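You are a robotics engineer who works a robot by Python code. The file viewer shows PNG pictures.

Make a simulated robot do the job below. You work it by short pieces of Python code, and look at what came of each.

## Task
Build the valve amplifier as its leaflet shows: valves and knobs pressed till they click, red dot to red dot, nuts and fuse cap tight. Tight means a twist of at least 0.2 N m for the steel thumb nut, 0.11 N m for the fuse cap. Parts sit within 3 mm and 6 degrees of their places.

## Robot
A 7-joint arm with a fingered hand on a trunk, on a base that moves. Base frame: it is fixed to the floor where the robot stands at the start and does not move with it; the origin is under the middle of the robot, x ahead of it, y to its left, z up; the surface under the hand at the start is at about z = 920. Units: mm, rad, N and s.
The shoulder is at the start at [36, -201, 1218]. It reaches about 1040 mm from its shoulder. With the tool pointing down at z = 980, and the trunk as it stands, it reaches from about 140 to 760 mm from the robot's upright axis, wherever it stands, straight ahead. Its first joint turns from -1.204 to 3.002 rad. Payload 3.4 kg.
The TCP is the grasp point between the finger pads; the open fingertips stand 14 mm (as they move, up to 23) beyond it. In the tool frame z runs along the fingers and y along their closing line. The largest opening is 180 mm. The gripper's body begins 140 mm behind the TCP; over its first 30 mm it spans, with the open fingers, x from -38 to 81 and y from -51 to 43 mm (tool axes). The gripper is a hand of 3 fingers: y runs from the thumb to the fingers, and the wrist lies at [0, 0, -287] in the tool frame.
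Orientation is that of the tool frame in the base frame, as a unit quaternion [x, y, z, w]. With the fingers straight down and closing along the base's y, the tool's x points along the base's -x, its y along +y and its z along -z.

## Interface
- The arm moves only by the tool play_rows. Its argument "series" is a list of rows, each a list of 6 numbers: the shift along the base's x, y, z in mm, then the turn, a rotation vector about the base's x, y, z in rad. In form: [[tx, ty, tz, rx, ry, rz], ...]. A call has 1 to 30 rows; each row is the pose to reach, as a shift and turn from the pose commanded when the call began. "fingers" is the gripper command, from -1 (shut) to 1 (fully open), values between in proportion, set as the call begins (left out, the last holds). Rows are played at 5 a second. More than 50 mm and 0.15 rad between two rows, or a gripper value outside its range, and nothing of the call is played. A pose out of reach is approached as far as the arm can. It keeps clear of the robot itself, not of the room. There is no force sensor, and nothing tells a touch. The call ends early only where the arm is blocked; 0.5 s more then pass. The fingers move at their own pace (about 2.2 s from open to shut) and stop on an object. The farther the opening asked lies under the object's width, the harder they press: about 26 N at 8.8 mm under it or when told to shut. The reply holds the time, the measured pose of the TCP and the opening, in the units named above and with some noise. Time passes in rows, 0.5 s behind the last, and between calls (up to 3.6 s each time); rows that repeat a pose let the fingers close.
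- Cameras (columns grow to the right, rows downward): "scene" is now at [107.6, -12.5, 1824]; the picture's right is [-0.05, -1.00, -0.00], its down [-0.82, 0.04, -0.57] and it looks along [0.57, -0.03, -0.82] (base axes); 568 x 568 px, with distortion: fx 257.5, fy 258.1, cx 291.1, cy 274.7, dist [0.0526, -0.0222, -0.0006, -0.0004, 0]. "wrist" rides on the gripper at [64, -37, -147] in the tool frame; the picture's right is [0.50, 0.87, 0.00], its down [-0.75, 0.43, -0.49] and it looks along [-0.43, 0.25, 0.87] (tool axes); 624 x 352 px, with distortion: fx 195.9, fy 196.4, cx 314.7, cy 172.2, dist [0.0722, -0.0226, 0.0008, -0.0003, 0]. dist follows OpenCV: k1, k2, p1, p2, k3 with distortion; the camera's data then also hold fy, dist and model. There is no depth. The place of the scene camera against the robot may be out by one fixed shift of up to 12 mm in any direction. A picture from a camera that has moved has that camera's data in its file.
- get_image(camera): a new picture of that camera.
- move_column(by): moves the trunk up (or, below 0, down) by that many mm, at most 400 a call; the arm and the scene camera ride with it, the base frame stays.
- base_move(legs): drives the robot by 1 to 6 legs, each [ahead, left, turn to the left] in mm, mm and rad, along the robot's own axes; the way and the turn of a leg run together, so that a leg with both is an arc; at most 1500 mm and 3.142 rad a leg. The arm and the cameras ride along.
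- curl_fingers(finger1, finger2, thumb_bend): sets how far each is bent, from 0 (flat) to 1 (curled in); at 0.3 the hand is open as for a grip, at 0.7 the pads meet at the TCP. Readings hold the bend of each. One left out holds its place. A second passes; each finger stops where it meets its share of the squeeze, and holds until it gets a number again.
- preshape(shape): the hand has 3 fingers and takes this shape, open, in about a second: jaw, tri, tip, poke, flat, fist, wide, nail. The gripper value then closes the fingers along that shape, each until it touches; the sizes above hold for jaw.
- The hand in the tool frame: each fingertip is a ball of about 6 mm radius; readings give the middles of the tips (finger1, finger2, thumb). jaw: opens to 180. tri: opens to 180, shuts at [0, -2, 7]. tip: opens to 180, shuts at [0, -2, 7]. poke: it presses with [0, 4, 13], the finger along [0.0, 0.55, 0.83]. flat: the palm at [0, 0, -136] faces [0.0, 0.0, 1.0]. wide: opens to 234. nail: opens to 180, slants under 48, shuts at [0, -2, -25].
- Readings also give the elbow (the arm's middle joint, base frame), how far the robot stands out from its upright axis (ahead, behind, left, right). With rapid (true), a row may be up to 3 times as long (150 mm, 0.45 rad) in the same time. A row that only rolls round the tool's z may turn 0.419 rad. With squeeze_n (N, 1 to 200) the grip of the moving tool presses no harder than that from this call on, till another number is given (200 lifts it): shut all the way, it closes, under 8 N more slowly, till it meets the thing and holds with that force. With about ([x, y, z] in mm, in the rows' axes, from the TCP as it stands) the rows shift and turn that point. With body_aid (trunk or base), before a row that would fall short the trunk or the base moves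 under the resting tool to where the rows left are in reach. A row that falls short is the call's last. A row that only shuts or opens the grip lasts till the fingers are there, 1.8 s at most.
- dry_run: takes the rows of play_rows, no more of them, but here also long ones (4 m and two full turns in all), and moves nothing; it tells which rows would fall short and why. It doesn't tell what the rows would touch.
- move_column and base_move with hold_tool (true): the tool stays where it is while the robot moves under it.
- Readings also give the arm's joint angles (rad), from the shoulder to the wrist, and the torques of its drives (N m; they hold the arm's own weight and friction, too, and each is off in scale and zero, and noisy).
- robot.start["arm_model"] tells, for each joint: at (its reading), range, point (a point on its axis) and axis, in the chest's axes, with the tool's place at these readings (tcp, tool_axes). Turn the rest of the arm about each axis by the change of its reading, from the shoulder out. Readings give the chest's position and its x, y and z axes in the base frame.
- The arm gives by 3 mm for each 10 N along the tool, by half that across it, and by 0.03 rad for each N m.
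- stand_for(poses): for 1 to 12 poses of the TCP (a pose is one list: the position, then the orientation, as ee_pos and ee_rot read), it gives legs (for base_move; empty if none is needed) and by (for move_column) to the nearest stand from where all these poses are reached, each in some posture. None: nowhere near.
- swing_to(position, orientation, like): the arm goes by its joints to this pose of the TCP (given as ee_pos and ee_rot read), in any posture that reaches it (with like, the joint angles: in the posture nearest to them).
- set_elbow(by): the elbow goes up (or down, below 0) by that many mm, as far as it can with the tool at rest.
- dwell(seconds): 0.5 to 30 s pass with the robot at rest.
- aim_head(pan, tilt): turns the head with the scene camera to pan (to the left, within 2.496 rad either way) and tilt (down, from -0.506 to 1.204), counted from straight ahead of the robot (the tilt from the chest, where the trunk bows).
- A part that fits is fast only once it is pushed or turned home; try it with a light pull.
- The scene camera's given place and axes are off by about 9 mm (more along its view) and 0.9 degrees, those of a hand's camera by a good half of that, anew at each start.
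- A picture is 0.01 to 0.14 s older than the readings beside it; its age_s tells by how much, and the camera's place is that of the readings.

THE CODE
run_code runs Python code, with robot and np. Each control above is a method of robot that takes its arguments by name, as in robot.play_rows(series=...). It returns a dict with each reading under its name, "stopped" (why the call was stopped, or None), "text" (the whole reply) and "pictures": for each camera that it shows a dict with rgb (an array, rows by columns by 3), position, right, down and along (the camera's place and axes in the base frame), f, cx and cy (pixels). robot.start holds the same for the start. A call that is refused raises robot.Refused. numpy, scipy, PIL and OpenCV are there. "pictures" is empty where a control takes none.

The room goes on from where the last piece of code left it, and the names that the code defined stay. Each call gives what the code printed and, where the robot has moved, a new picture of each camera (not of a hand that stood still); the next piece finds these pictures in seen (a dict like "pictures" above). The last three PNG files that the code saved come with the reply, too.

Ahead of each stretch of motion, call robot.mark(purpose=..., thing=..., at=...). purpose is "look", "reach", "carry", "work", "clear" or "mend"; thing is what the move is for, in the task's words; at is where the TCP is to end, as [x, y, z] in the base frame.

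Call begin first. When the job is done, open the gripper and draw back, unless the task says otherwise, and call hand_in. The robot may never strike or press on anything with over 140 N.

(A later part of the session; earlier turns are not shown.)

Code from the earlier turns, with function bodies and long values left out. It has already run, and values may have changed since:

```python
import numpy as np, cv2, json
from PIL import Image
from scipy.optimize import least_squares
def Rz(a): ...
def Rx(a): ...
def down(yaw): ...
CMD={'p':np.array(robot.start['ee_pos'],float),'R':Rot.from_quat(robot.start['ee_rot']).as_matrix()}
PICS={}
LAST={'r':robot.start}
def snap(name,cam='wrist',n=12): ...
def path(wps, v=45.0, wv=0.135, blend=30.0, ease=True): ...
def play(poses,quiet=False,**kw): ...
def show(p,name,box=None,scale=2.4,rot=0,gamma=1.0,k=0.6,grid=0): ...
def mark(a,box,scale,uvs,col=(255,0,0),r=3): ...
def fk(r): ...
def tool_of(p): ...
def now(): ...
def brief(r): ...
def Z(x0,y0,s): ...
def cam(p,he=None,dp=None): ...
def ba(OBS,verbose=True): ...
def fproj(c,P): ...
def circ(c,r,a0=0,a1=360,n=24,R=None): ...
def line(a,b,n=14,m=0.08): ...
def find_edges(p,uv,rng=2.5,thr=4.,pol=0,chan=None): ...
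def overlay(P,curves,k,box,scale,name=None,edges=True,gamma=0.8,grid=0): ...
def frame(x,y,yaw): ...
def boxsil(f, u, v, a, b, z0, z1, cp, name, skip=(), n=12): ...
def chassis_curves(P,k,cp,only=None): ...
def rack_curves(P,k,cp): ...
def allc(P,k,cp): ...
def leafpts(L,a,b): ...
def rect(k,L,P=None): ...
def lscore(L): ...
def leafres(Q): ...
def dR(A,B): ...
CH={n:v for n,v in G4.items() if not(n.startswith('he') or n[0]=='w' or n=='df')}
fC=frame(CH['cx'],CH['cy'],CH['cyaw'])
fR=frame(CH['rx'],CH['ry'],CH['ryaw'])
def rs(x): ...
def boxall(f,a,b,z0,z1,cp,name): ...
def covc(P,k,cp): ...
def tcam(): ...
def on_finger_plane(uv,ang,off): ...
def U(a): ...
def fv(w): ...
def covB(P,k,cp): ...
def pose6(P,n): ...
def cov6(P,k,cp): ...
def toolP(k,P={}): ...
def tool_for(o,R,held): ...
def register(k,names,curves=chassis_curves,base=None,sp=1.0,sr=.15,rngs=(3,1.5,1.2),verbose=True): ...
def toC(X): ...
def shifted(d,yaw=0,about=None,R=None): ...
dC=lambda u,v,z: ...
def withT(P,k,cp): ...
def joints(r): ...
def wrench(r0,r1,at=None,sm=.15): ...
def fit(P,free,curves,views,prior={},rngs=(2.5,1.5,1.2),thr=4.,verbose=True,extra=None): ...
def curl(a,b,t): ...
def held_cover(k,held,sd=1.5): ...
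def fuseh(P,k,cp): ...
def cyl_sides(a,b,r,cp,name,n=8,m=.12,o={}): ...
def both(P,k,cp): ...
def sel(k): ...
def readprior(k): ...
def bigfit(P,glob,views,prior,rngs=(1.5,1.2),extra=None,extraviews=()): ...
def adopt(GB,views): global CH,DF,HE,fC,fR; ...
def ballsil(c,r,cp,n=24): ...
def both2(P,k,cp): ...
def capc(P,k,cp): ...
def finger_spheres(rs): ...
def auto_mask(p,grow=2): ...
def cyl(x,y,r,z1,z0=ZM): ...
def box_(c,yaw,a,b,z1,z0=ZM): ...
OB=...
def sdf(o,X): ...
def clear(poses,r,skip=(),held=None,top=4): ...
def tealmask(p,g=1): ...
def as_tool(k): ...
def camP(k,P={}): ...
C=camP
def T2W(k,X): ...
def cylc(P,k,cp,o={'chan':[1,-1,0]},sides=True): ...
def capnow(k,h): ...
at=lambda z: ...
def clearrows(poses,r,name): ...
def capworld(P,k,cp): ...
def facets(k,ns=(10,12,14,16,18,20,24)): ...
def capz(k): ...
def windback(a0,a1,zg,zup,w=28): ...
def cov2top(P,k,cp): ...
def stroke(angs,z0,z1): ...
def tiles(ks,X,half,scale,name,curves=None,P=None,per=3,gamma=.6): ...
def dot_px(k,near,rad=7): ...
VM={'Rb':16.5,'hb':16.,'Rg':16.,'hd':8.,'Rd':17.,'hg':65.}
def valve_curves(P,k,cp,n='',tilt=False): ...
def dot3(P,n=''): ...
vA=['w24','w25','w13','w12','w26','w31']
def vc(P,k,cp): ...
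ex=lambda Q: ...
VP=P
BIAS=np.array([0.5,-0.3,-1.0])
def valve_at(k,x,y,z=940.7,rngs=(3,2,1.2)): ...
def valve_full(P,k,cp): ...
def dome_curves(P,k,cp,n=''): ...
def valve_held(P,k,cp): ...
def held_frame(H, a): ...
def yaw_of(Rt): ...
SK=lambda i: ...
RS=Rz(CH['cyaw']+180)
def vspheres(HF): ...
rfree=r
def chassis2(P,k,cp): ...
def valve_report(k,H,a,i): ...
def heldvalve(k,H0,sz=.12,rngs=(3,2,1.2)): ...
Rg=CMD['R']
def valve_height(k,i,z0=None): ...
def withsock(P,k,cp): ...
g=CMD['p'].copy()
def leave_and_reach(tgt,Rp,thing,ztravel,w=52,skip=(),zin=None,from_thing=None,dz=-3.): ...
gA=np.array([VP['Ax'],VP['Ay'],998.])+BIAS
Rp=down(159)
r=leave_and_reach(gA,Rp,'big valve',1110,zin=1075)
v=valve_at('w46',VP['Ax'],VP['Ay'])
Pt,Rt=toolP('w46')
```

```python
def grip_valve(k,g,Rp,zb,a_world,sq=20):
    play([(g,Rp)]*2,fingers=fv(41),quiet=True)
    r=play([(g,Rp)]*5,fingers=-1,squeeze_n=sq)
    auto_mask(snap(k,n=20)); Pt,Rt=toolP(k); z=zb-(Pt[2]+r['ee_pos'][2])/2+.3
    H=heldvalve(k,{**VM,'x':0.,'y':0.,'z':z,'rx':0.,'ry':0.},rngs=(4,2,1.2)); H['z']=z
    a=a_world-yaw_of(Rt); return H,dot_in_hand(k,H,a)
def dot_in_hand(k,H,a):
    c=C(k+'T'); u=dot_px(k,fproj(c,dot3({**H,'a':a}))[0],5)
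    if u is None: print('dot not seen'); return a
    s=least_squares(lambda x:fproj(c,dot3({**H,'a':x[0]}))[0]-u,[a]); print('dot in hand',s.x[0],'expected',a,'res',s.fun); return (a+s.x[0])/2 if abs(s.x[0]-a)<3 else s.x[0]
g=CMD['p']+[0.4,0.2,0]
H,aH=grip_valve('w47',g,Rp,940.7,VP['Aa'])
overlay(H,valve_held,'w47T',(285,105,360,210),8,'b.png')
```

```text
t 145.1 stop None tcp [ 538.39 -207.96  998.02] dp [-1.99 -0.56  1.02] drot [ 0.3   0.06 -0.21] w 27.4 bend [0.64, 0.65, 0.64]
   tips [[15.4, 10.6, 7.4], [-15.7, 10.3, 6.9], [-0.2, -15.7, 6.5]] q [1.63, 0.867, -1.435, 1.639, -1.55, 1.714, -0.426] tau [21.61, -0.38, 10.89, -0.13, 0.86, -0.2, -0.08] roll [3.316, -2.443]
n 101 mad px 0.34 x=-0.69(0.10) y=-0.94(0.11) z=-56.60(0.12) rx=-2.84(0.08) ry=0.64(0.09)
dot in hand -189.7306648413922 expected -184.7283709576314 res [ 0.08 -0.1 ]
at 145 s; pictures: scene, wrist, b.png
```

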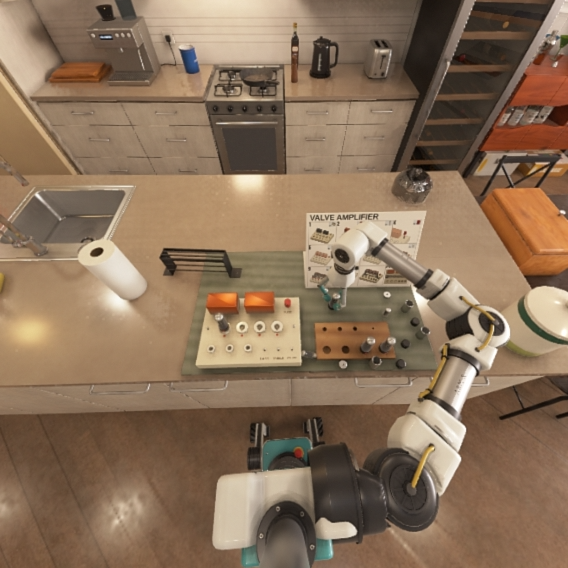

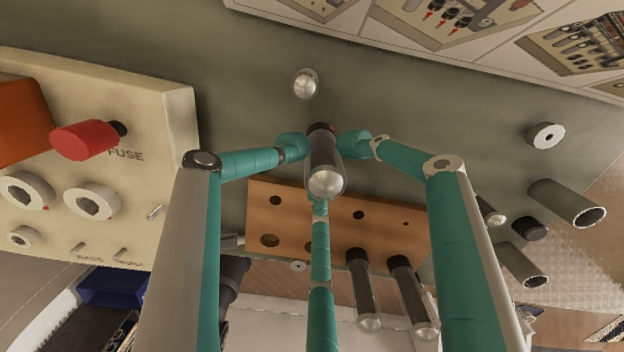

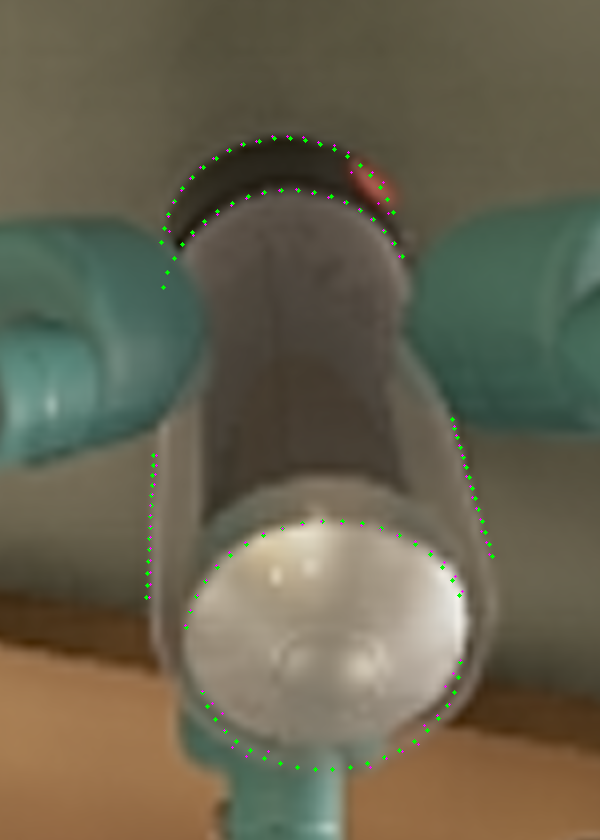

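```python
def dot_world(k,v,a):
    c=C(k); u=dot_px(k,fproj(c,dot3({**v,'a':a}))[0],5); s=least_squares(lambda x:fproj(c,dot3({**v,'a':x[0]}))[0]-u,[a]); print(k,'dot',s.x[0],'px',u,'res',s.fun); return s.x[0]
dot_world('w46',v,-26)
Image.fromarray(np.hstack([show(PICS[k],None,(300,115,345,145),16,gamma=.6,grid=5) for k in('w46','w47')])).save('a.png')
```

```text
w46 dot -24.690133739319116 px [330.   126.16] res [ 0.12 -0.17]
at 145 s; pictures: a.png
```

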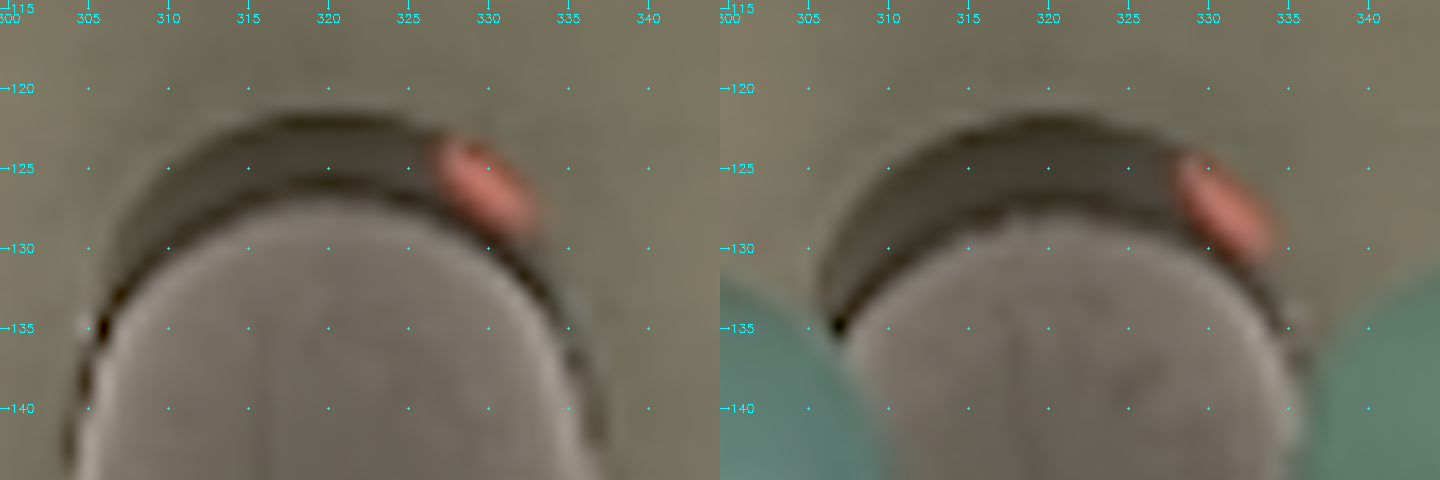

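```python
aH=-190.
def carry_valve(i,H,aH,k,name,zup=1122,mid=None):
    global rfree,Rg
    HF=held_frame(H,aH); Pg,Rg=tool_for(SK(i)+[0,0,10.7+3],RS,HF); print(Pg,yaw_of(Rg)); g=CMD['p'].copy(); R0=CMD['R']
    y0=yaw_of(R0)%360; y1=yaw_of(Rg); y0=y0 if y0<300 else y0-360
    wps=[(np.r_[g[:2],g[2]+25],R0),(np.r_[g[:2],zup],down(y0+(y1-y0)*.15))]+(mid or [])+[(np.r_[(Pg+BIAS)[:2],zup-4],Rg),(Pg+BIAS+[0,0,5],Rg)]
    ps=path(wps,v=42,wv=.145,blend=26)+[(Pg+BIAS,Rg)]*4
    OB.pop(name); c=clear(ps,18,held=vspheres(HF),skip=('sock%d'%i,'rack'),top=5); assert c>3
    robot.mark(purpose='carry',thing='big valve',at=(Pg-[0,0,14]).tolist())
    rfree=play(ps); auto_mask(snap(k,n=20))
carry_valve(2,H,aH,'w48','bigA'); show(PICS['w48'],'b.png')
```

```text
[ 457.95  123.35 1061.96] 7.144017617635159
clear [('chassis', (13.4, 22)), ('mat', (21.2, 0)), ('v1', (21.8, 21)), ('cover2', (22.7, 14)), ('smallB', (26.5, 0))]
t 150.4 stop None tcp [ 457.21  123.29 1060.98] dp [-1.24  0.23  0.02] drot [ 0.12 -0.13  0.14] w 27.7 bend [0.64, 0.65, 0.64]
   tips [[15.2, 10.5, 7.0], [-16.5, 9.1, 6.5], [0.1, -16.3, 5.6]] q [1.969, 0.19, -1.709, 1.543, -1.22, 1.464, 2.763] tau [22.35, 1.11, 10.36, -2.6, 0.86, -0.2, -0.1] roll [0.873, -5.76]
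at 150 s; pictures: scene, wrist, b.png
```

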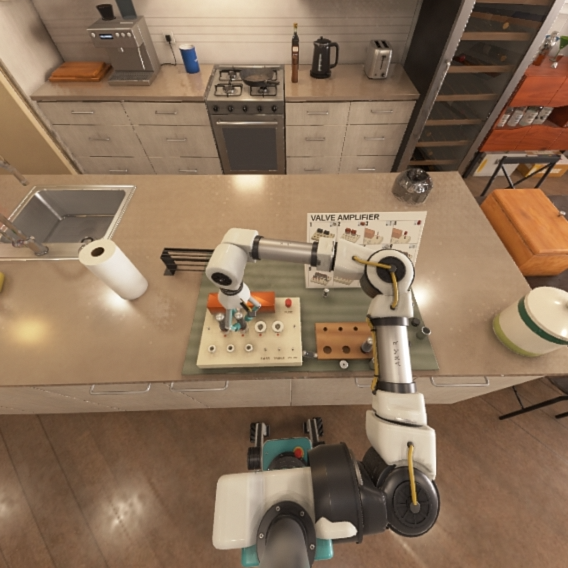

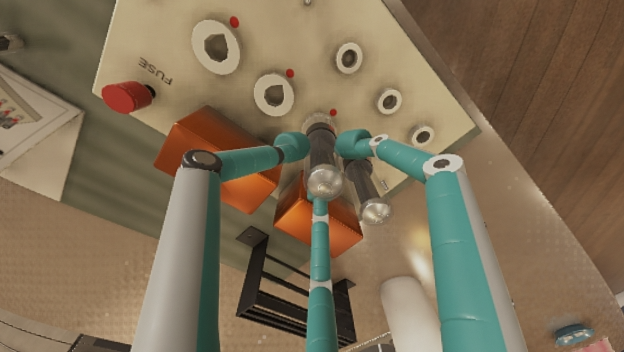

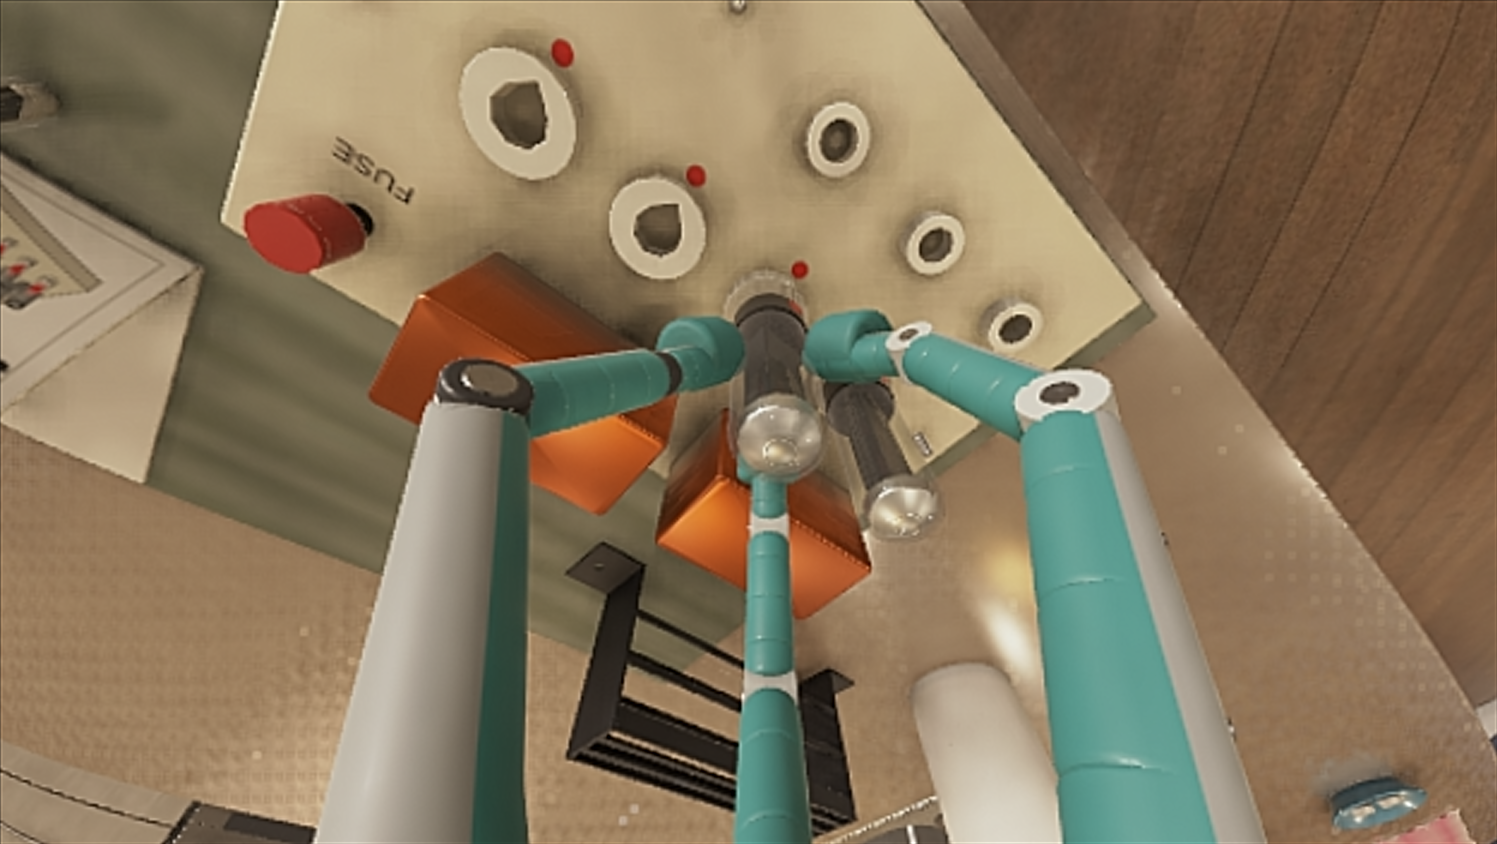

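```python
RGv=['sh3','sh4','so3','so4','d2','d3','d4','th','cF']
register('w48',RGv,curves=chassis2,sp=.7,sr=.12)
z=H['z']; H,b,R=valve_report('w48',H,aH,2); H['z']=z; dot_in_hand('w48',H,aH)
overlay(H,valve_held,'w48T',(285,105,360,210),8,'b.png')
```

```text
n 146 mad px 0.25 w48_0=-0.36(0.15) w48_1=0.16(0.12) w48_2=-0.01(0.13) w48_3=0.03(0.07) w48_4=-0.19(0.10) w48_5=-0.16(0.03)
n 96 mad px 0.52 x=-0.81(0.11) y=-0.55(0.11) z=-56.54(0.12) rx=-2.24(0.09) ry=0.85(0.09)
tcp [ 456.85  123.45 1060.97] true-cmd [-1.6   0.4   0.01] | base-socket [-0.95  0.61 12.75] spigot end [-0.94  0.74  2.06] lean [-0.04 -0.7 ] dot 177.16905316442526
dot in hand -191.48626736160767 expected -190.0 res [-0.75  0.83]
at 150 s; pictures: b.png
```

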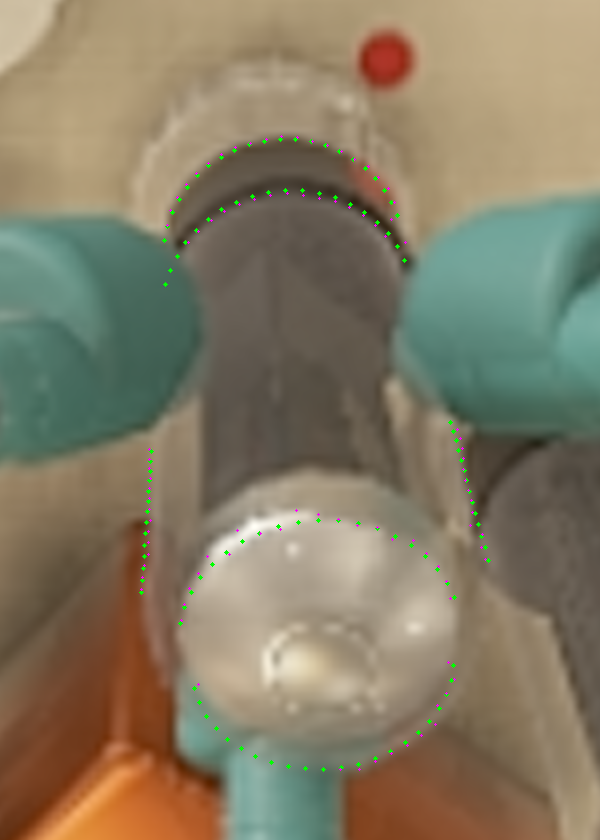

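```python
def feed_and_press(i,corr,gap,k,RGv):
    g=CMD['p']+np.r_[corr,0]; Rg=CMD['R']
    robot.mark(purpose='work',thing='big valve',at=(g-[0,0,gap+11]).tolist())
    r=play([(g-[0,0,z],Rg) for z in (1,gap,gap+3,gap+6.5,gap+7)]); F=wrench(rfree,r,SK(i))[0]; print('F',F)
    auto_mask(snap(k+'a',n=12)); register(k+'a',RGv,curves=chassis2,sp=.7,sr=.12); q=valve_height(k+'a',i,7); hgt=q['z']-CH['zs']
    if hgt>8.3 or F[2]>8: print('not entered'); return False
    r=play([(g-[0,0,gap+z],Rg) for z in (11,16,21,26,26)],fingers=-1,squeeze_n=30); F=wrench(rfree,r,SK(i))[0]; print('F',F)
    auto_mask(snap(k+'b',n=12)); register(k+'b',RGv,curves=chassis2,sp=.7,sr=.12); q=valve_height(k+'b',i,1); return q['z']-CH['zs']<1.3
def pull(i,k,RGv):
    g=CMD['p'].copy(); Rg=CMD['R']; zt=toolP(k+'b')[0][2]
    r=play([(np.r_[g[:2],z],Rg) for z in ((g[2]+zt)/2,zt,zt+2.5,zt+2.5)]); print('pull',wrench(rfree,r,SK(i))[0])
    auto_mask(snap(k+'c',n=12)); register(k+'c',RGv,curves=chassis2,sp=.7,sr=.12); return valve_height(k+'c',i,1)
if feed_and_press(2,[0.5,-0.6],2.1,'w49',RGv): q=pull(2,'w49',RGv)
```

```text
t 151.6 stop None tcp [ 458.98  122.45 1056.26] dp [ 0.03 -0.    4.4 ] drot [ 0.18 -0.25  0.15] w 27.9 bend [0.64, 0.65, 0.64]
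   tips [[16.2, 10.6, 5.6], [-16.5, 9.1, 6.5], [0.1, -16.3, 5.6]] q [1.962, 0.194, -1.714, 1.545, -1.229, 1.456, 2.761] tau [20.47, 0.58, 8.13, -2.28, 0.49, -0.16, -0.12] roll [0.873, -5.76]
F [-0.26 -0.03  5.17 -0.   -0.02 -0.02]
n 146 mad px 0.28 w49a_0=-1.06(0.14) w49a_1=-0.06(0.11) w49a_2=-0.09(0.13) w49a_3=0.01(0.07) w49a_4=-0.15(0.10) w49a_5=-0.17(0.03)
w49a base above socket 8.39 lean 0.7 -0.0 tcp z 1056.2 {'bot': -0.24, 'gl': 0.22, 'gsL': -0.37, 'gsR': 0.08, 'dome': -0.0, 'domef': -0.17}
not entered
at 152 s; pictures: scene, wrist
```

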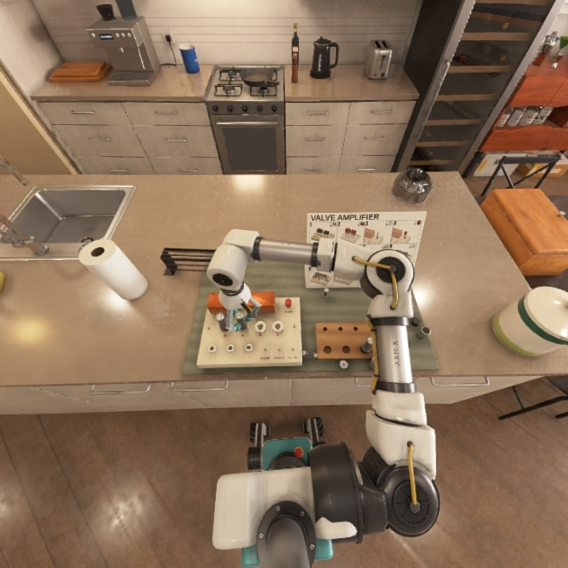

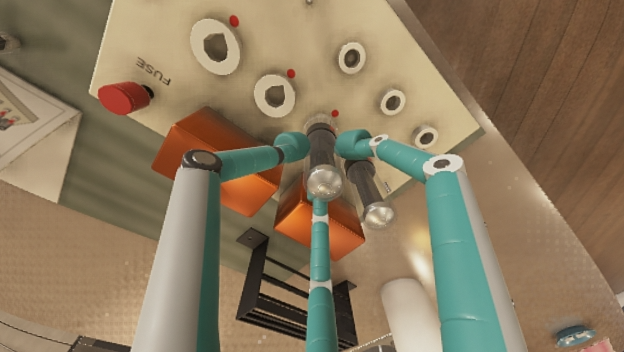

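```python
H2,b,R=valve_report('w49a',H,aH,2); dot_in_hand('w49a',H2,aH)
Image.fromarray(np.hstack([show(PICS[k],None,(295,100,350,205),8,gamma=.7,grid=10) for k in('w48','w49a')])).save('a.png')
# outline of a free socket's hole, seen from above
c=C('w40'); uu,vv=np.meshgrid(np.arange(-22,22,.05),np.arange(22,-22,-.05)); X=fC(np.stack([vv,30-uu,np.full_like(uu,CH['zs'])],-1)); m=fproj(c,X.reshape(-1,3)).reshape(*uu.shape,2).astype(np.float32)
a=cv2.remap(PICS['w40']['f32'],m[...,0],m[...,1],cv2.INTER_CUBIC).clip(0,255).astype(np.uint8)
for r_ in (8,10,14): cv2.circle(a,(440,440),int(r_*20),(0,255,255),1)
Image.fromarray(a).save('b.png')
```

```text
n 97 mad px 0.52 x=-0.75(0.10) y=-0.23(0.11) z=-56.51(0.12) rx=-2.13(0.10) ry=0.97(0.09)
tcp [ 457.92  122.39 1056.17] true-cmd [-1.03 -0.07  4.31] | base-socket [ 0.22 -0.1   8.  ] spigot end [ 0.22  0.06 -2.7 ] lean [ 0.02 -0.85] dot 177.1796947231536
dot in hand -191.20415645812227 expected -190.0 res [-0.75  0.84]
at 152 s; pictures: a.png, b.png
```

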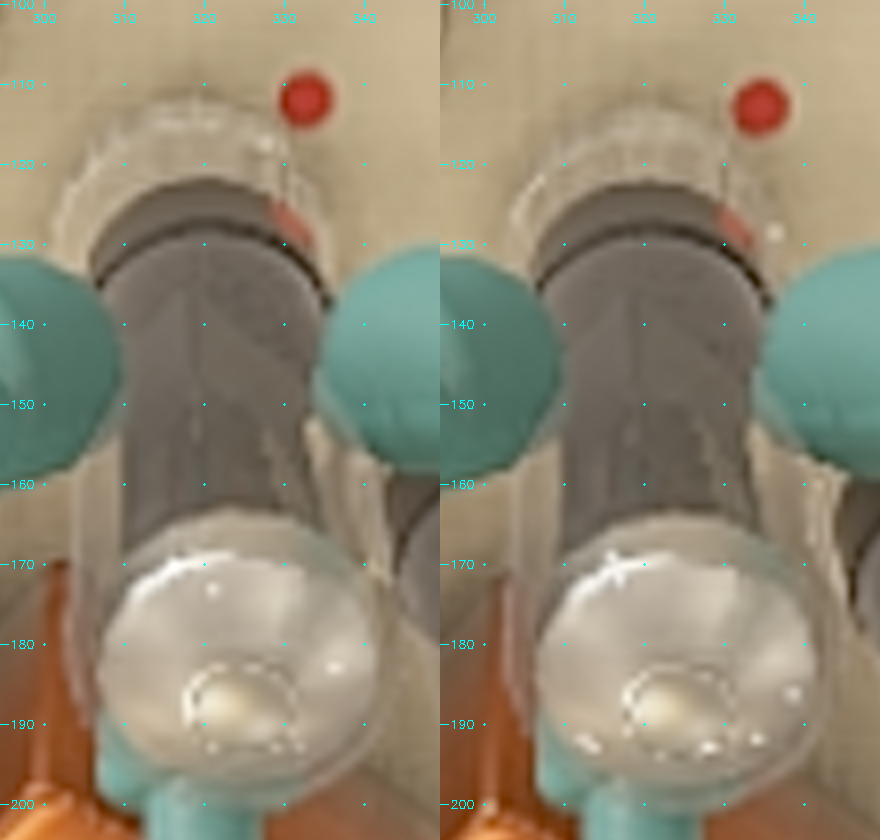

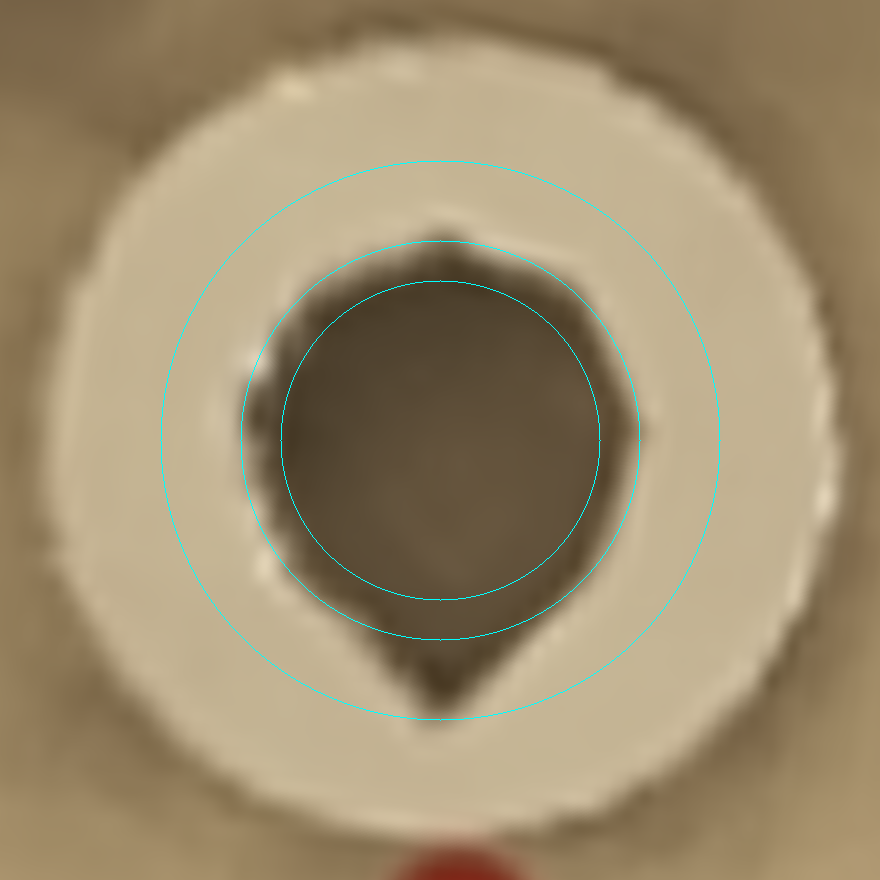

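```python
import inspect
print([k for k in PICS][-8:])
p=PICS['w49a']; show(p,'a.png',scale=2)
print(VM,VP)
```

```text
['w45', 'w46', 'w47', 'w47T', 'w48', 'w48T', 'w49a', 'w49aT']
{'Rb': 16.07227632476481, 'hb': 18.10306005271312, 'Rg': 15.706144011604223, 'hd': 9.695551592836509, 'Rd': 17.392706958502448, 'hg': 65.0, 'ht': 87.97666171626165, 'Rt': 12.230660071038033, 'ht2': 91.94400942067206, 'Rt2': 11.1057185453949, 'Rg2': 15.794200405698506} {'Rb': 16.07227632476481, 'hb': 18.10306005271312, 'Rg': 15.706144011604223, 'hd': 9.695551592836509, 'Rd': 17.392706958502448, 'hg': 65.0, 'Ax': 539.4736863670372, 'Ay': -207.30121748748218, 'Az': 940.7060163101352, 'Aa': -25.94110631535743, 'Bx': 625.7139007829522, 'By': -64.58648056664056, 'Bz': 940.7556850235082, 'Ba': 128.61725626671145}
at 152 s; pictures: a.png
```

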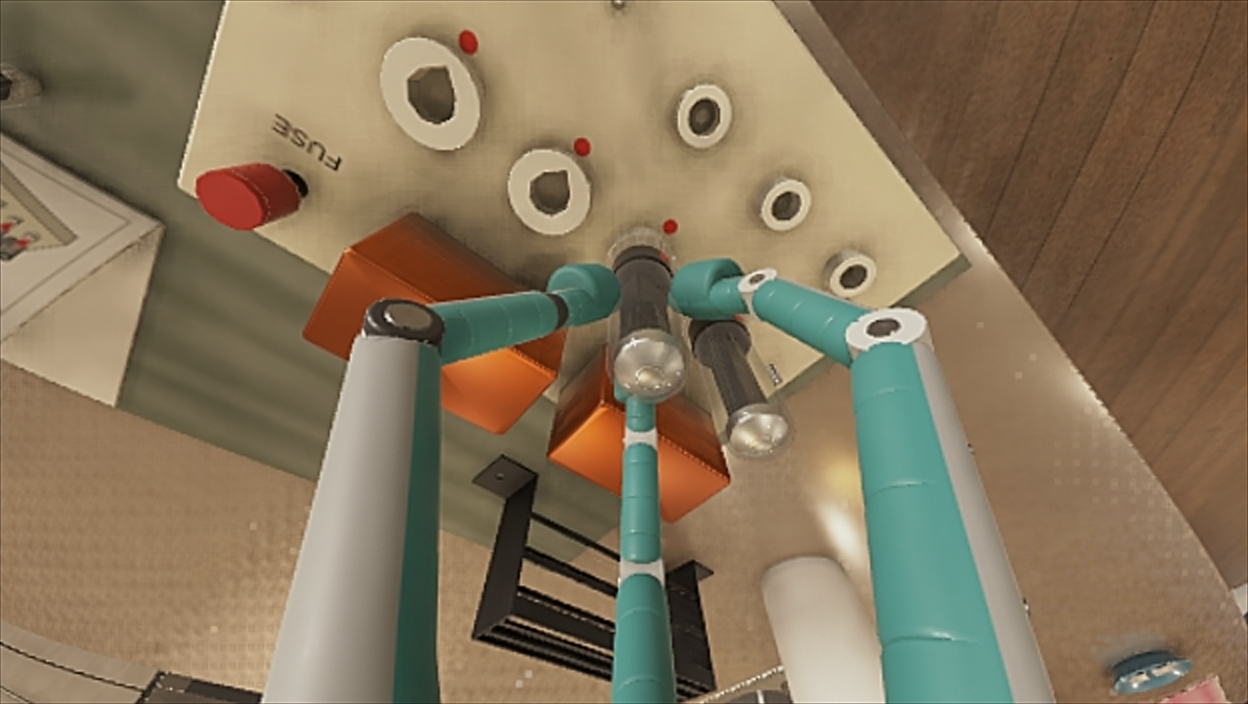

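```python
g=CMD['p'].copy(); Rg=Rz(0.5)@CMD['R']
robot.mark(purpose='work',thing='big valve',at=[458.9,122.5,1045.])
r=play([(g-[0,0,z],Rg) for z in (2.5,5,5)]); print('F',wrench(rfree,r,SK(2))[0])
auto_mask(snap('w49b',n=12)); register('w49b',RGv,curves=chassis2,sp=.7,sr=.12); q=valve_height('w49b',2,6)
```

```text
t 152.4 stop None tcp [ 458.05  121.14 1053.88] dp [-0.91 -1.32  7.02] drot [-0.13 -0.15 -0.01] w 27.9 bend [0.65, 0.65, 0.64]
   tips [[16.2, 10.6, 5.6], [-15.9, 9.0, 5.9], [0.0, -17.9, 6.0]] q [1.958, 0.19, -1.717, 1.541, -1.23, 1.456, 2.752] tau [18.54, 0.27, 6.93, -1.21, 0.19, -0.34, -0.04] roll [0.873, -5.76]
F [-0.23 -0.66  9.72 -0.01  0.03  0.06]
n 143 mad px 0.27 w49b_0=0.29(0.13) w49b_1=0.90(0.11) w49b_2=-0.68(0.13) w49b_3=0.01(0.07) w49b_4=-0.22(0.10) w49b_5=-0.08(0.03)
w49b base above socket 4.27 lean -0.1 0.5 tcp z 1053.2 {'bot': 0.0, 'gl': -0.01, 'gsL': -0.03, 'gsR': -0.1, 'dome': 0.05, 'domef': 0.32}
at 152 s; pictures: scene, wrist
```

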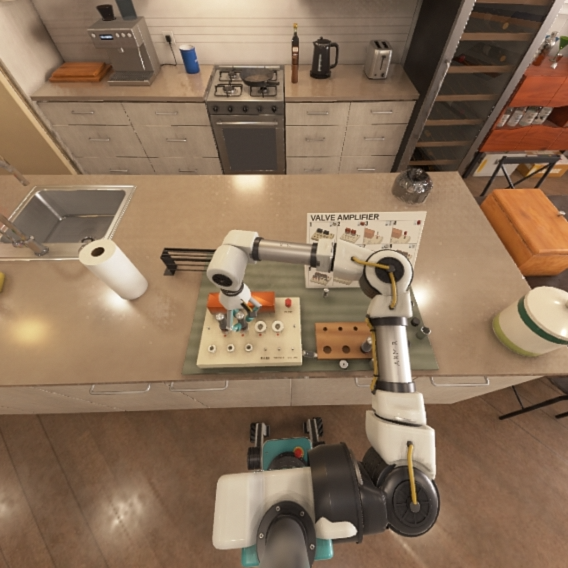

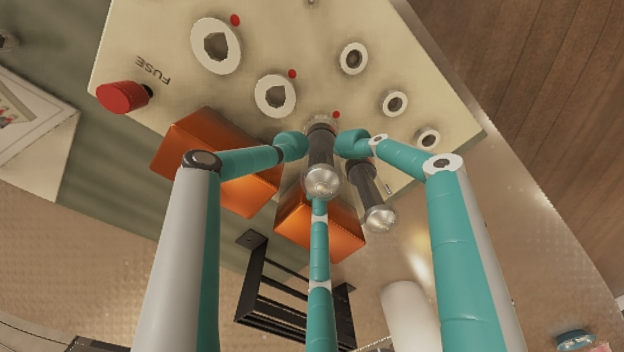

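```python
g=CMD['p'].copy(); Rg=CMD['R']
r=play([(g-[0,0,z],Rg) for z in (5,10,14,14)],fingers=-1,squeeze_n=30); print('F',wrench(rfree,r,SK(2))[0])
auto_mask(snap('w50b',n=12)); register('w50b',RGv,curves=chassis2,sp=.7,sr=.12); q=valve_height('w50b',2,1)
if q['z']-CH['zs']<1.3: pull(2,'w50',RGv)
```

```text
t 153.3 stop None tcp [ 458.27  124.49 1048.34] dp [-0.68  2.04 15.48] drot [ 0.14 -0.37 -0.11] w 27.9 bend [0.65, 0.65, 0.64]
   tips [[16.2, 10.6, 5.6], [-15.9, 9.0, 5.9], [0.1, -17.0, 6.1]] q [1.948, 0.187, -1.723, 1.545, -1.241, 1.443, 2.758] tau [13.51, -2.49, 2.25, 0.95, -0.07, -0.42, -0.01] roll [0.698, -5.76]
F [ 1.12 -1.85 22.72  0.02  0.06  0.08]
n 142 mad px 0.27 w50b_0=-0.48(0.12) w50b_1=-0.78(0.10) w50b_2=-1.60(0.13) w50b_3=0.09(0.07) w50b_4=-0.21(0.10) w50b_5=-0.10(0.03)
w50b base above socket 0.44 lean 0.0 -0.0 tcp z 1046.7 {'bot': -0.25, 'gl': 0.46, 'gsL': 0.09, 'gsR': 0.14, 'dome': -0.1, 'domef': -0.05}
t 154.2 stop None tcp [ 457.64  122.59 1049.47] dp [-1.31  0.14  0.22] drot [-0.25 -0.05  0.05] w 28.3 bend [0.64, 0.65, 0.64]
   tips [[16.2, 10.6, 5.6], [-15.5, 10.1, 6.8], [0.1, -16.7, 5.9]] q [1.953, 0.188, -1.719, 1.546, -1.236, 1.452, 2.758] tau [26.39, 2.86, 13.7, -3.35, 1.31, -0.26, -0.04] roll [0.873, -5.76]
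pull [-0.21  0.29 -9.03 -0.02  0.02  0.06]
n 142 mad px 0.27 w50c_0=0.45(0.12) w50c_1=0.64(0.10) w50c_2=-1.14(0.13) w50c_3=0.12(0.07) w50c_4=-0.24(0.10) w50c_5=-0.14(0.03)
w50c base above socket 0.65 lean 0.0 0.0 tcp z 1048.3 {'bot': -0.26, 'gl': 0.43, 'gsL': -0.05, 'gsR': 0.06, 'dome': -0.19, 'domef': 0.01}
at 154 s; pictures: scene, wrist
```

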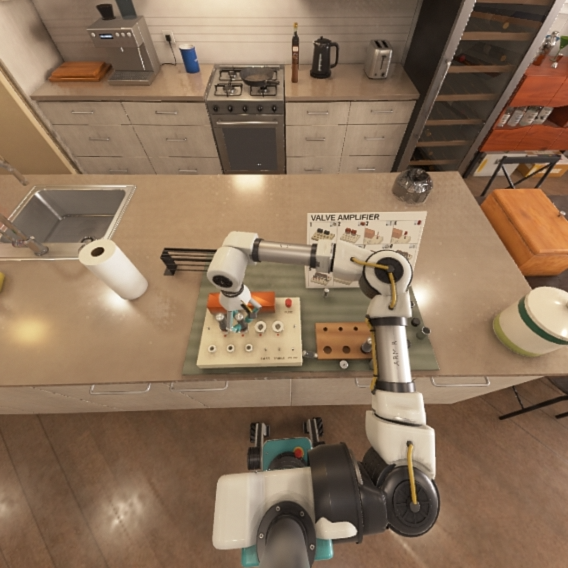

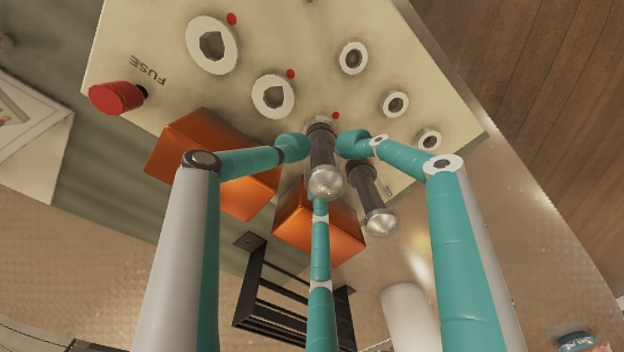

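```python
OB['v2']=cyl(*SK(2)[:2],16.2,1083)
print(OB.keys()); print(OB.get('bigD'),OB.get('bigC'))
def seen_in(X,margin=15):
    out=[]
    for k in PICS:
        if k.endswith('T'): continue
        try: c=C(k)
        except Exception as e: continue
        d=np.array(X)-c['position']
        if d@c['along']<30: continue
        if d@c['along']/np.linalg.norm(d)<.45: continue
        u=fproj(c,X)[0]; h,w=PICS[k]['rgb'].shape[:2]
        if margin<u[0]<w-margin and margin<u[1]<h-margin:
            m=PICS[k].get('mask'); hid=bool(m is not None and m[int(u[1]),int(u[0])])
            out.append((k,int(np.linalg.norm(d)),u.astype(int).tolist(),hid,PICS[k].get('reg') is not None))
    return out
print(seen_in(fR([-75,-140,0])*[1,1,0]+[0,0,990]))
```

```text
dict_keys(['mat', 'chassis', 'rack', 'cover1', 'cover2', 'holder', 'bigC', 'bigD', 'smallA', 'smallB', 'cap', 'nutB', 'nutF', 'shieldA', 'shieldB', 'shieldC', 'knobA', 'knobB', 'knobC', 'cage', 'leaflet', 'towel', 'sock1', 'sock2', 'sock3', 'sock4', 'ssock1', 'ssock2', 'ssock3', 'v1', 'v2'])
('c', array([ 363.93, -356.08]), 16.5, 930.0, 1035) ('c', array([ 367.14, -291.16]), 16.5, 930.0, 1035)
[('s0', 931, [388, 345], False, False), ('s1', 932, [387, 344], False, False), ('w2', 255, [386, 87], False, False), ('s2', 931, [388, 345], False, False), ('s3', 930, [389, 345], False, False), ('w4', 630, [464, 300], True, False), ('s4', 931, [389, 345], False, False), ('w4b', 629, [465, 301], True, False), ('s4b', 931, [389, 345], False, False), ('s7', 931, [389, 345], False, False), ('s8', 932, [389, 345], False, False), ('w12', 246, [459, 178], True, True), ('w13', 219, [496, 202], False, True), ('w17', 184, [411, 175], True, True), ('w18', 171, [422, 190], True, True), ('w19', 169, [422, 192], True, True), ('s20', 934, [388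, 345], False, False), ('w24', 350, [407, 325], False, True), ('w26', 444, [570, 238], False, True), ('w27', 440, [581, 243], False, True), ('w28', 435, [588, 249], False, True), ('w29', 434, [590, 250], False, True), ('w34', 434, [592, 251], False, True), ('w46', 332, [409, 292], False, False), ('w47', 333, [409, 292], False, False)]
at 154 s; pictures: none, as the robot has not moved
```

```python
X=np.array([365.5,-323,975.])
tl=[]
for k in ['w2','w13','w18','w24','w26','w46']:
    u=fproj(C(k),X)[0].astype(int); h=75 if k in('w2','w13','w18') else 50
    a=show(PICS[k],None,(u[0]-h,u[1]-h,u[0]+h,u[1]+h),450/(2*h),gamma=.7,k=.4,grid=20); cv2.putText(a,k,(40,440),0,.7,(255,255,0),2); tl.append(a[:450,:450]); print(k,C(k)['position'])
Image.fromarray(np.vstack([np.hstack(tl[:3]),np.hstack(tl[3:])])).save('a.png')
```

```text
w2 [ 403.13 -428.73 1231.62]
w13 [ 538.81 -381.43 1120.94]
w18 [ 470.49 -407.54 1114.29]
w24 [ 672.08 -253.03 1121.06]
w26 [ 608.85  -42.33 1187.32]
w46 [ 611.24 -194.01 1142.92]
at 154 s; pictures: a.png
```

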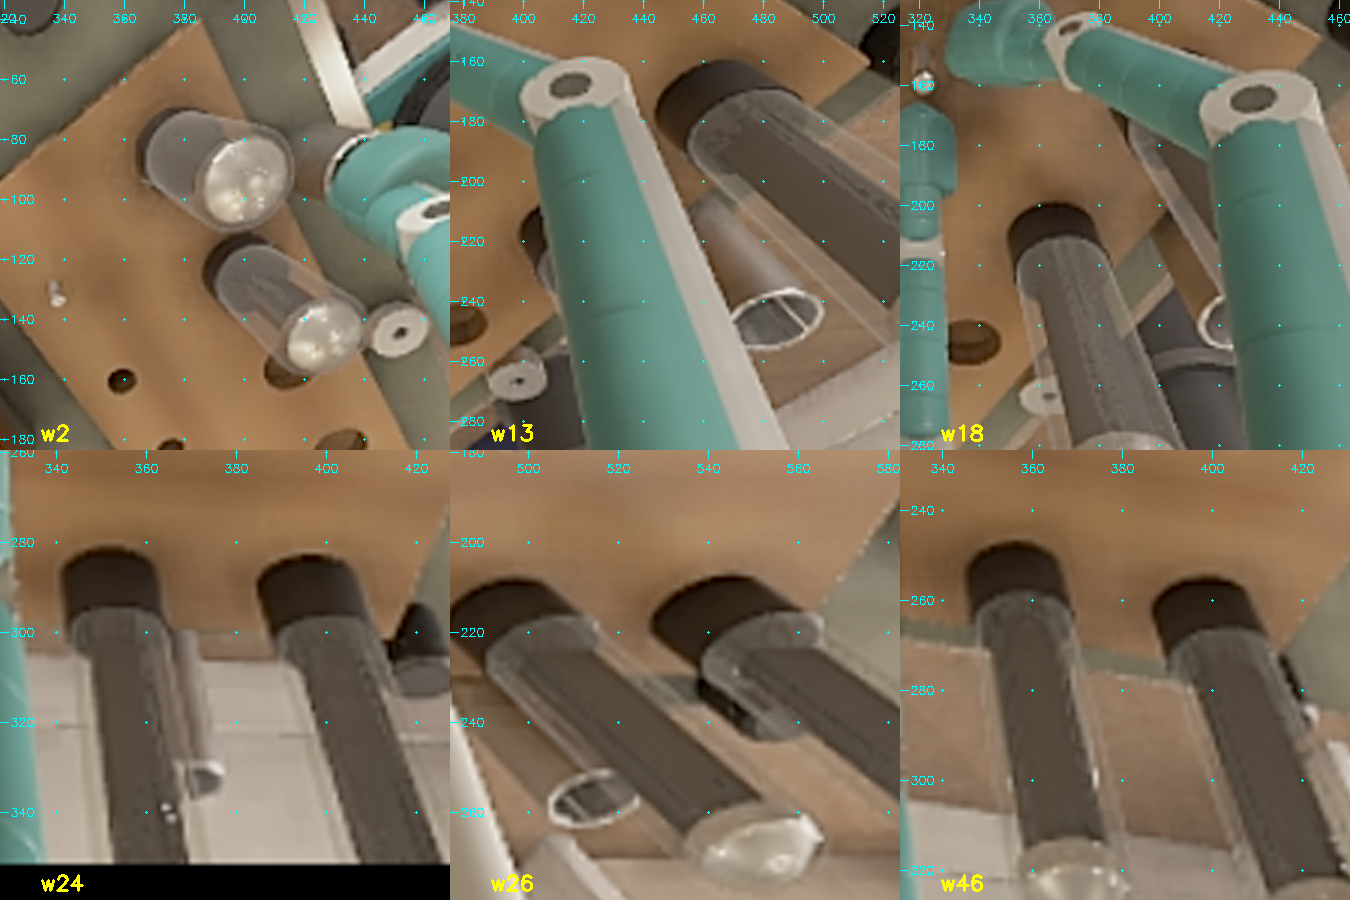

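```python
vD=fit({**VM,'x':363.9,'y':-356.1,'z':945.6},['x','y','z'],valve_curves,['w13','w24','w26'],rngs=(3,2,1.2))
vC=fit({**VM,'x':367.1,'y':-291.2,'z':945.6},['x','y','z'],valve_curves,['w18','w24','w26'],rngs=(3,2,1.2))
print(fR([-75,-140]),fR([-75,-75]))
tiles(['s0','s20','w0'],[365,-323,960],30,7,'a.png')
print(LAST['r']['joint angles'] if 'joint angles' in LAST['r'] else LAST['r'].keys())
```

```text
n 252 mad px 0.27 x=363.55(0.08) y=-356.28(0.05) z=945.53(0.07)
n 261 mad px 0.21 x=366.93(0.06) y=-291.09(0.05) z=945.61(0.06)
Traceback (most recent call last):
  File "code108", line 4, in <module>
    print(fR([-75,-140]),fR([-75,-75]))
          ~~^^^^^^^^^^^^
  File "code17", line 84, in f
    L=np.array(L,float); return np.stack([x+c*L[...,0]-s*L[...,1],y+s*L[...,0]+c*L[...,1],L[...,2]],-1)
                                                                                          ~^^^^^^^
IndexError: index 2 is out of bounds for axis 0 with size 2
at 154 s; pictures: none, as the robot has not moved
```

```python
tgt=np.array([vD['x'],vD['y'],1058.])+BIAS
r=leave_and_reach(tgt,down(5),'big valve',1110,w=52,skip=('v2','sock2'),zin=1085,from_thing='big valve',dz=-2.)
auto_mask(snap('w51',n=20)); show(PICS['w51'],'a.png',scale=2,gamma=.8)
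```

```text
clear [('bigD', (15.3, 17)), ('cover1', (15.9, 1)), ('v1', (21.1, 2)), ('cover2', (30.5, 1))]
t 159.1 stop None tcp [ 364.04 -356.21 1057.55] dp [-0.01  0.37  0.55] drot [-0.14 -0.05  0.31] w 53.2 bend [0.59, 0.59, 0.58]
   tips [[28.4, 15.8, 6.6], [-27.8, 16.1, 7.4], [0.4, -32.4, 6.7]] q [2.035, 1.457, -1.681, 2.072, -1.389, 1.817, 2.112] tau [10.17, -7.25, 9.02, -1.34, 0.74, -0.19, -0.06] roll [0.873, -5.061]
at 159 s; pictures: scene, wrist, a.png
```

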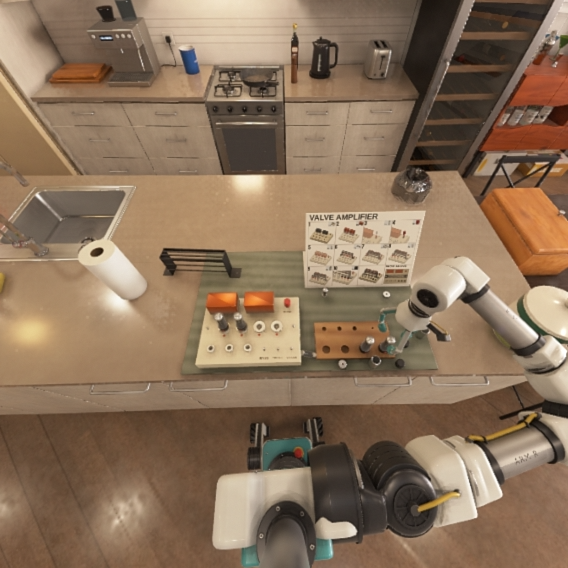

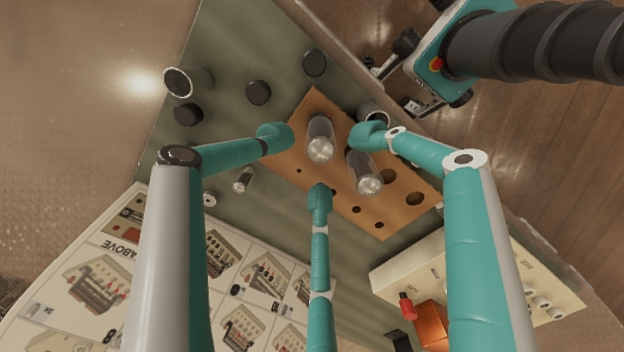

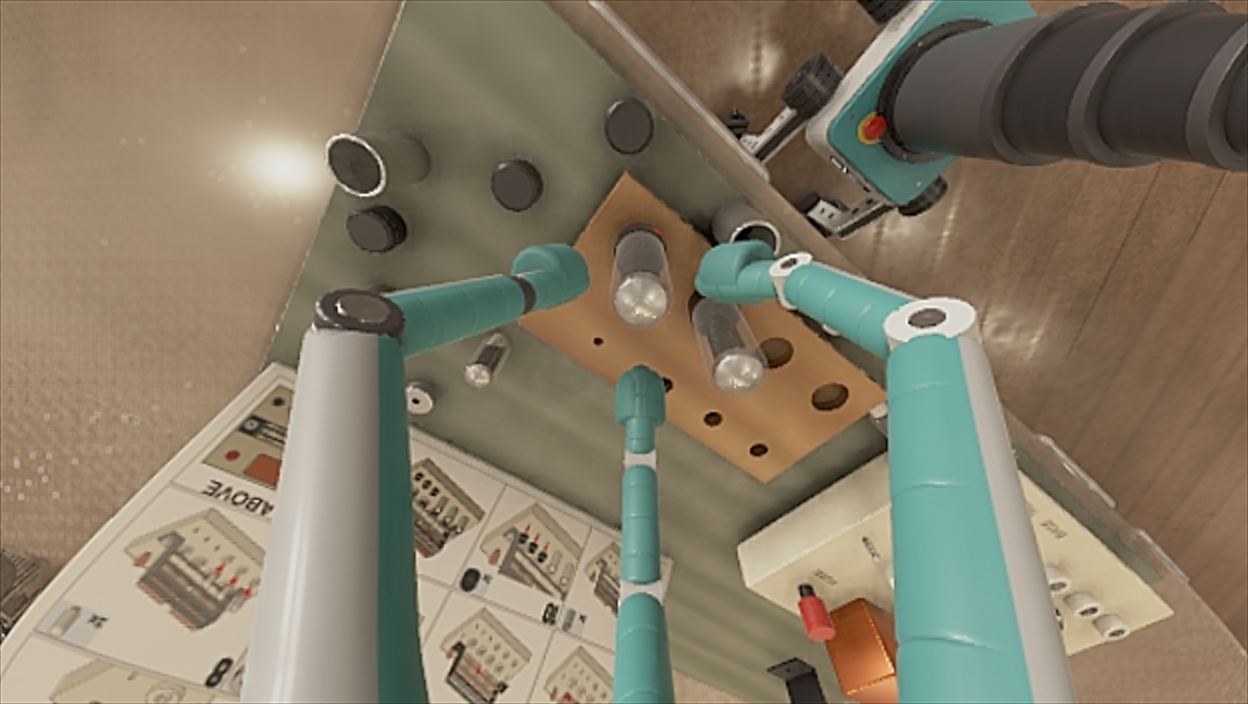

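```python
snap('s51','scene',n=20)
register('w51',['h1','h2','h3','H1','H2','rB','rR','rL','rF'],curves=both2,sp=.7,sr=.12)
v=valve_at('w51',vD['x'],vD['y'],945.6); aD=dot_world('w51',v,175)
overlay({**v,'a':aD},lambda P,k,cp:{**valve_curves(P,k,cp),'dot':dot3(P)[None]},'w51',(295,95,395,205),9,'a.png')
print(toolP('w51')[0])
```

```text
n 110 mad px 0.13 w51_0=-0.58(0.30) w51_1=-0.07(0.20) w51_2=-0.22(0.33) w51_3=0.03(0.08) w51_4=0.01(0.09) w51_5=-0.01(0.06)
n 90 mad px 0.27 x=364.64(0.08) y=-355.87(0.08)
w51 dot 174.7685696575721 px [330.34 113.81] res [-1.56  1.72]
[ 363.46 -356.27 1057.33]
at 159 s; pictures: a.png
```

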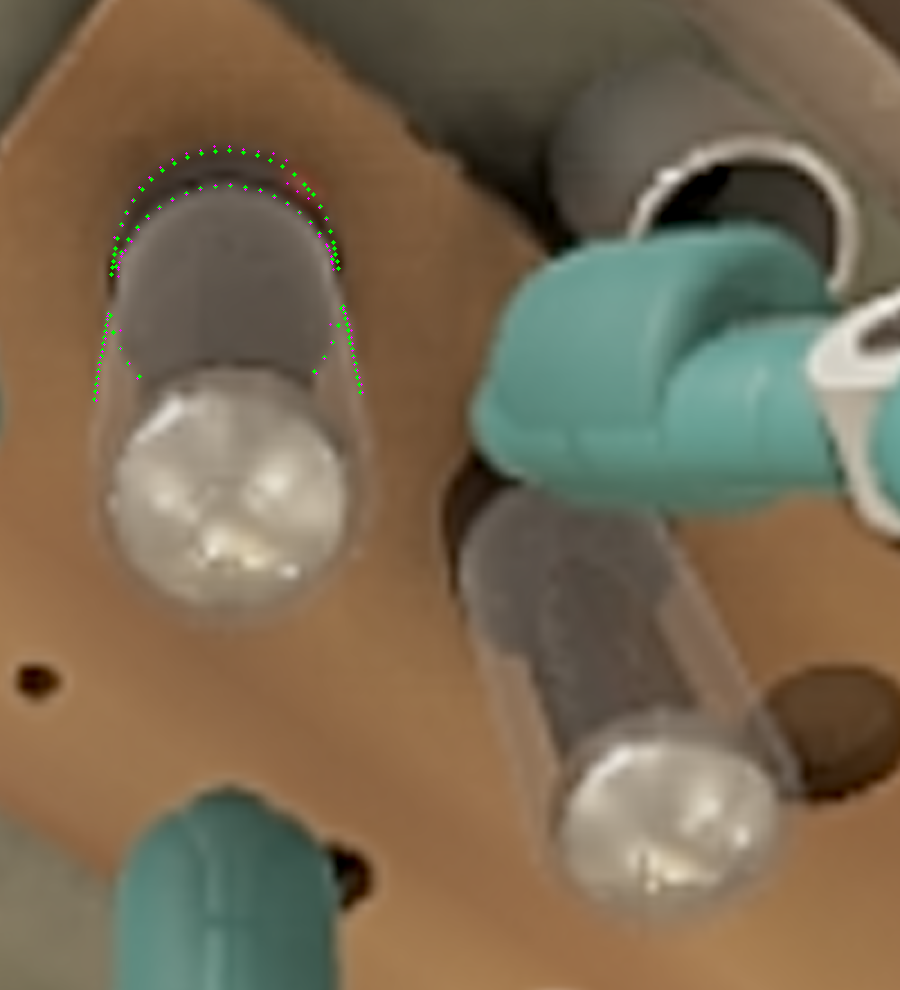

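```python
def dot_px(k,near,rad=7):
    a=PICS[k]['f32']; x0,y0=int(round(near[0])),int(round(near[1])); w=a[y0-rad:y0+rad+1,x0-rad:x0+rad+1]
    red=np.clip(w[...,0]-2*w[...,1]+w[...,2]-10,0,None); dot_px.red=red
    if red.max()<12: return None
    red=np.clip(red-.25*red.max(),0,.45*red.max()); yy,xx=np.mgrid[-rad:rad+1,-rad:rad+1]; return np.array([x0+(red*xx).sum()/red.sum(),y0+(red*yy).sum()/red.sum()])
aD=dot_world('w51',v,175); print(dot_px.red.astype(int))
print(CMD['p'],toolP('w51')[0],v['x'],v['y'])
# how did I plan the earlier grips
print([ (k,PICS[k]['cmd'][0]) for k in ('w46','w47')], vA if 'vA' in globals() else None)
```

```text
w51 dot 177.6950234718677 px [328.17 115.14] res [ 0.07 -0.08]
[[ 0  0  0  0  0  0  0  0  0  0  0]
 [ 0  0  0  0  0  0  0  0  0  0  0]
 [ 0  0  0  0  0  0  0  0  0  0  0]
 [ 0  0  5  8  5  0  0  0  0  0  0]
 [ 0  0  8 17 18  9  1  0  0  0  0]
 [ 0  0  5 18 24 19  8  0  0  0  0]
 [ 0  0  0  9 19 20 12  2  0  0  0]
 [ 0  0  0  0  7 11  8  1  0  0  0]
 [ 0  0  0  0  0  0  0  0  0  0  0]
 [ 0  0  0  0  0  0  0  0  0  0  0]
 [ 0  0  0  0  0  0  0  0  0  0  0]]
[ 364.05 -356.58 1057.  ] [ 363.46 -356.27 1057.33] 364.64456705438346 -355.86557251664107
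[('w46', array([ 539.97, -207.6 ,  997.  ])), ('w47', array([ 540.37, -207.4 ,  997.  ]))] ['w24', 'w25', 'w13', 'w12', 'w26', 'w31']
at 159 s; pictures: none, as the robot has not moved
```

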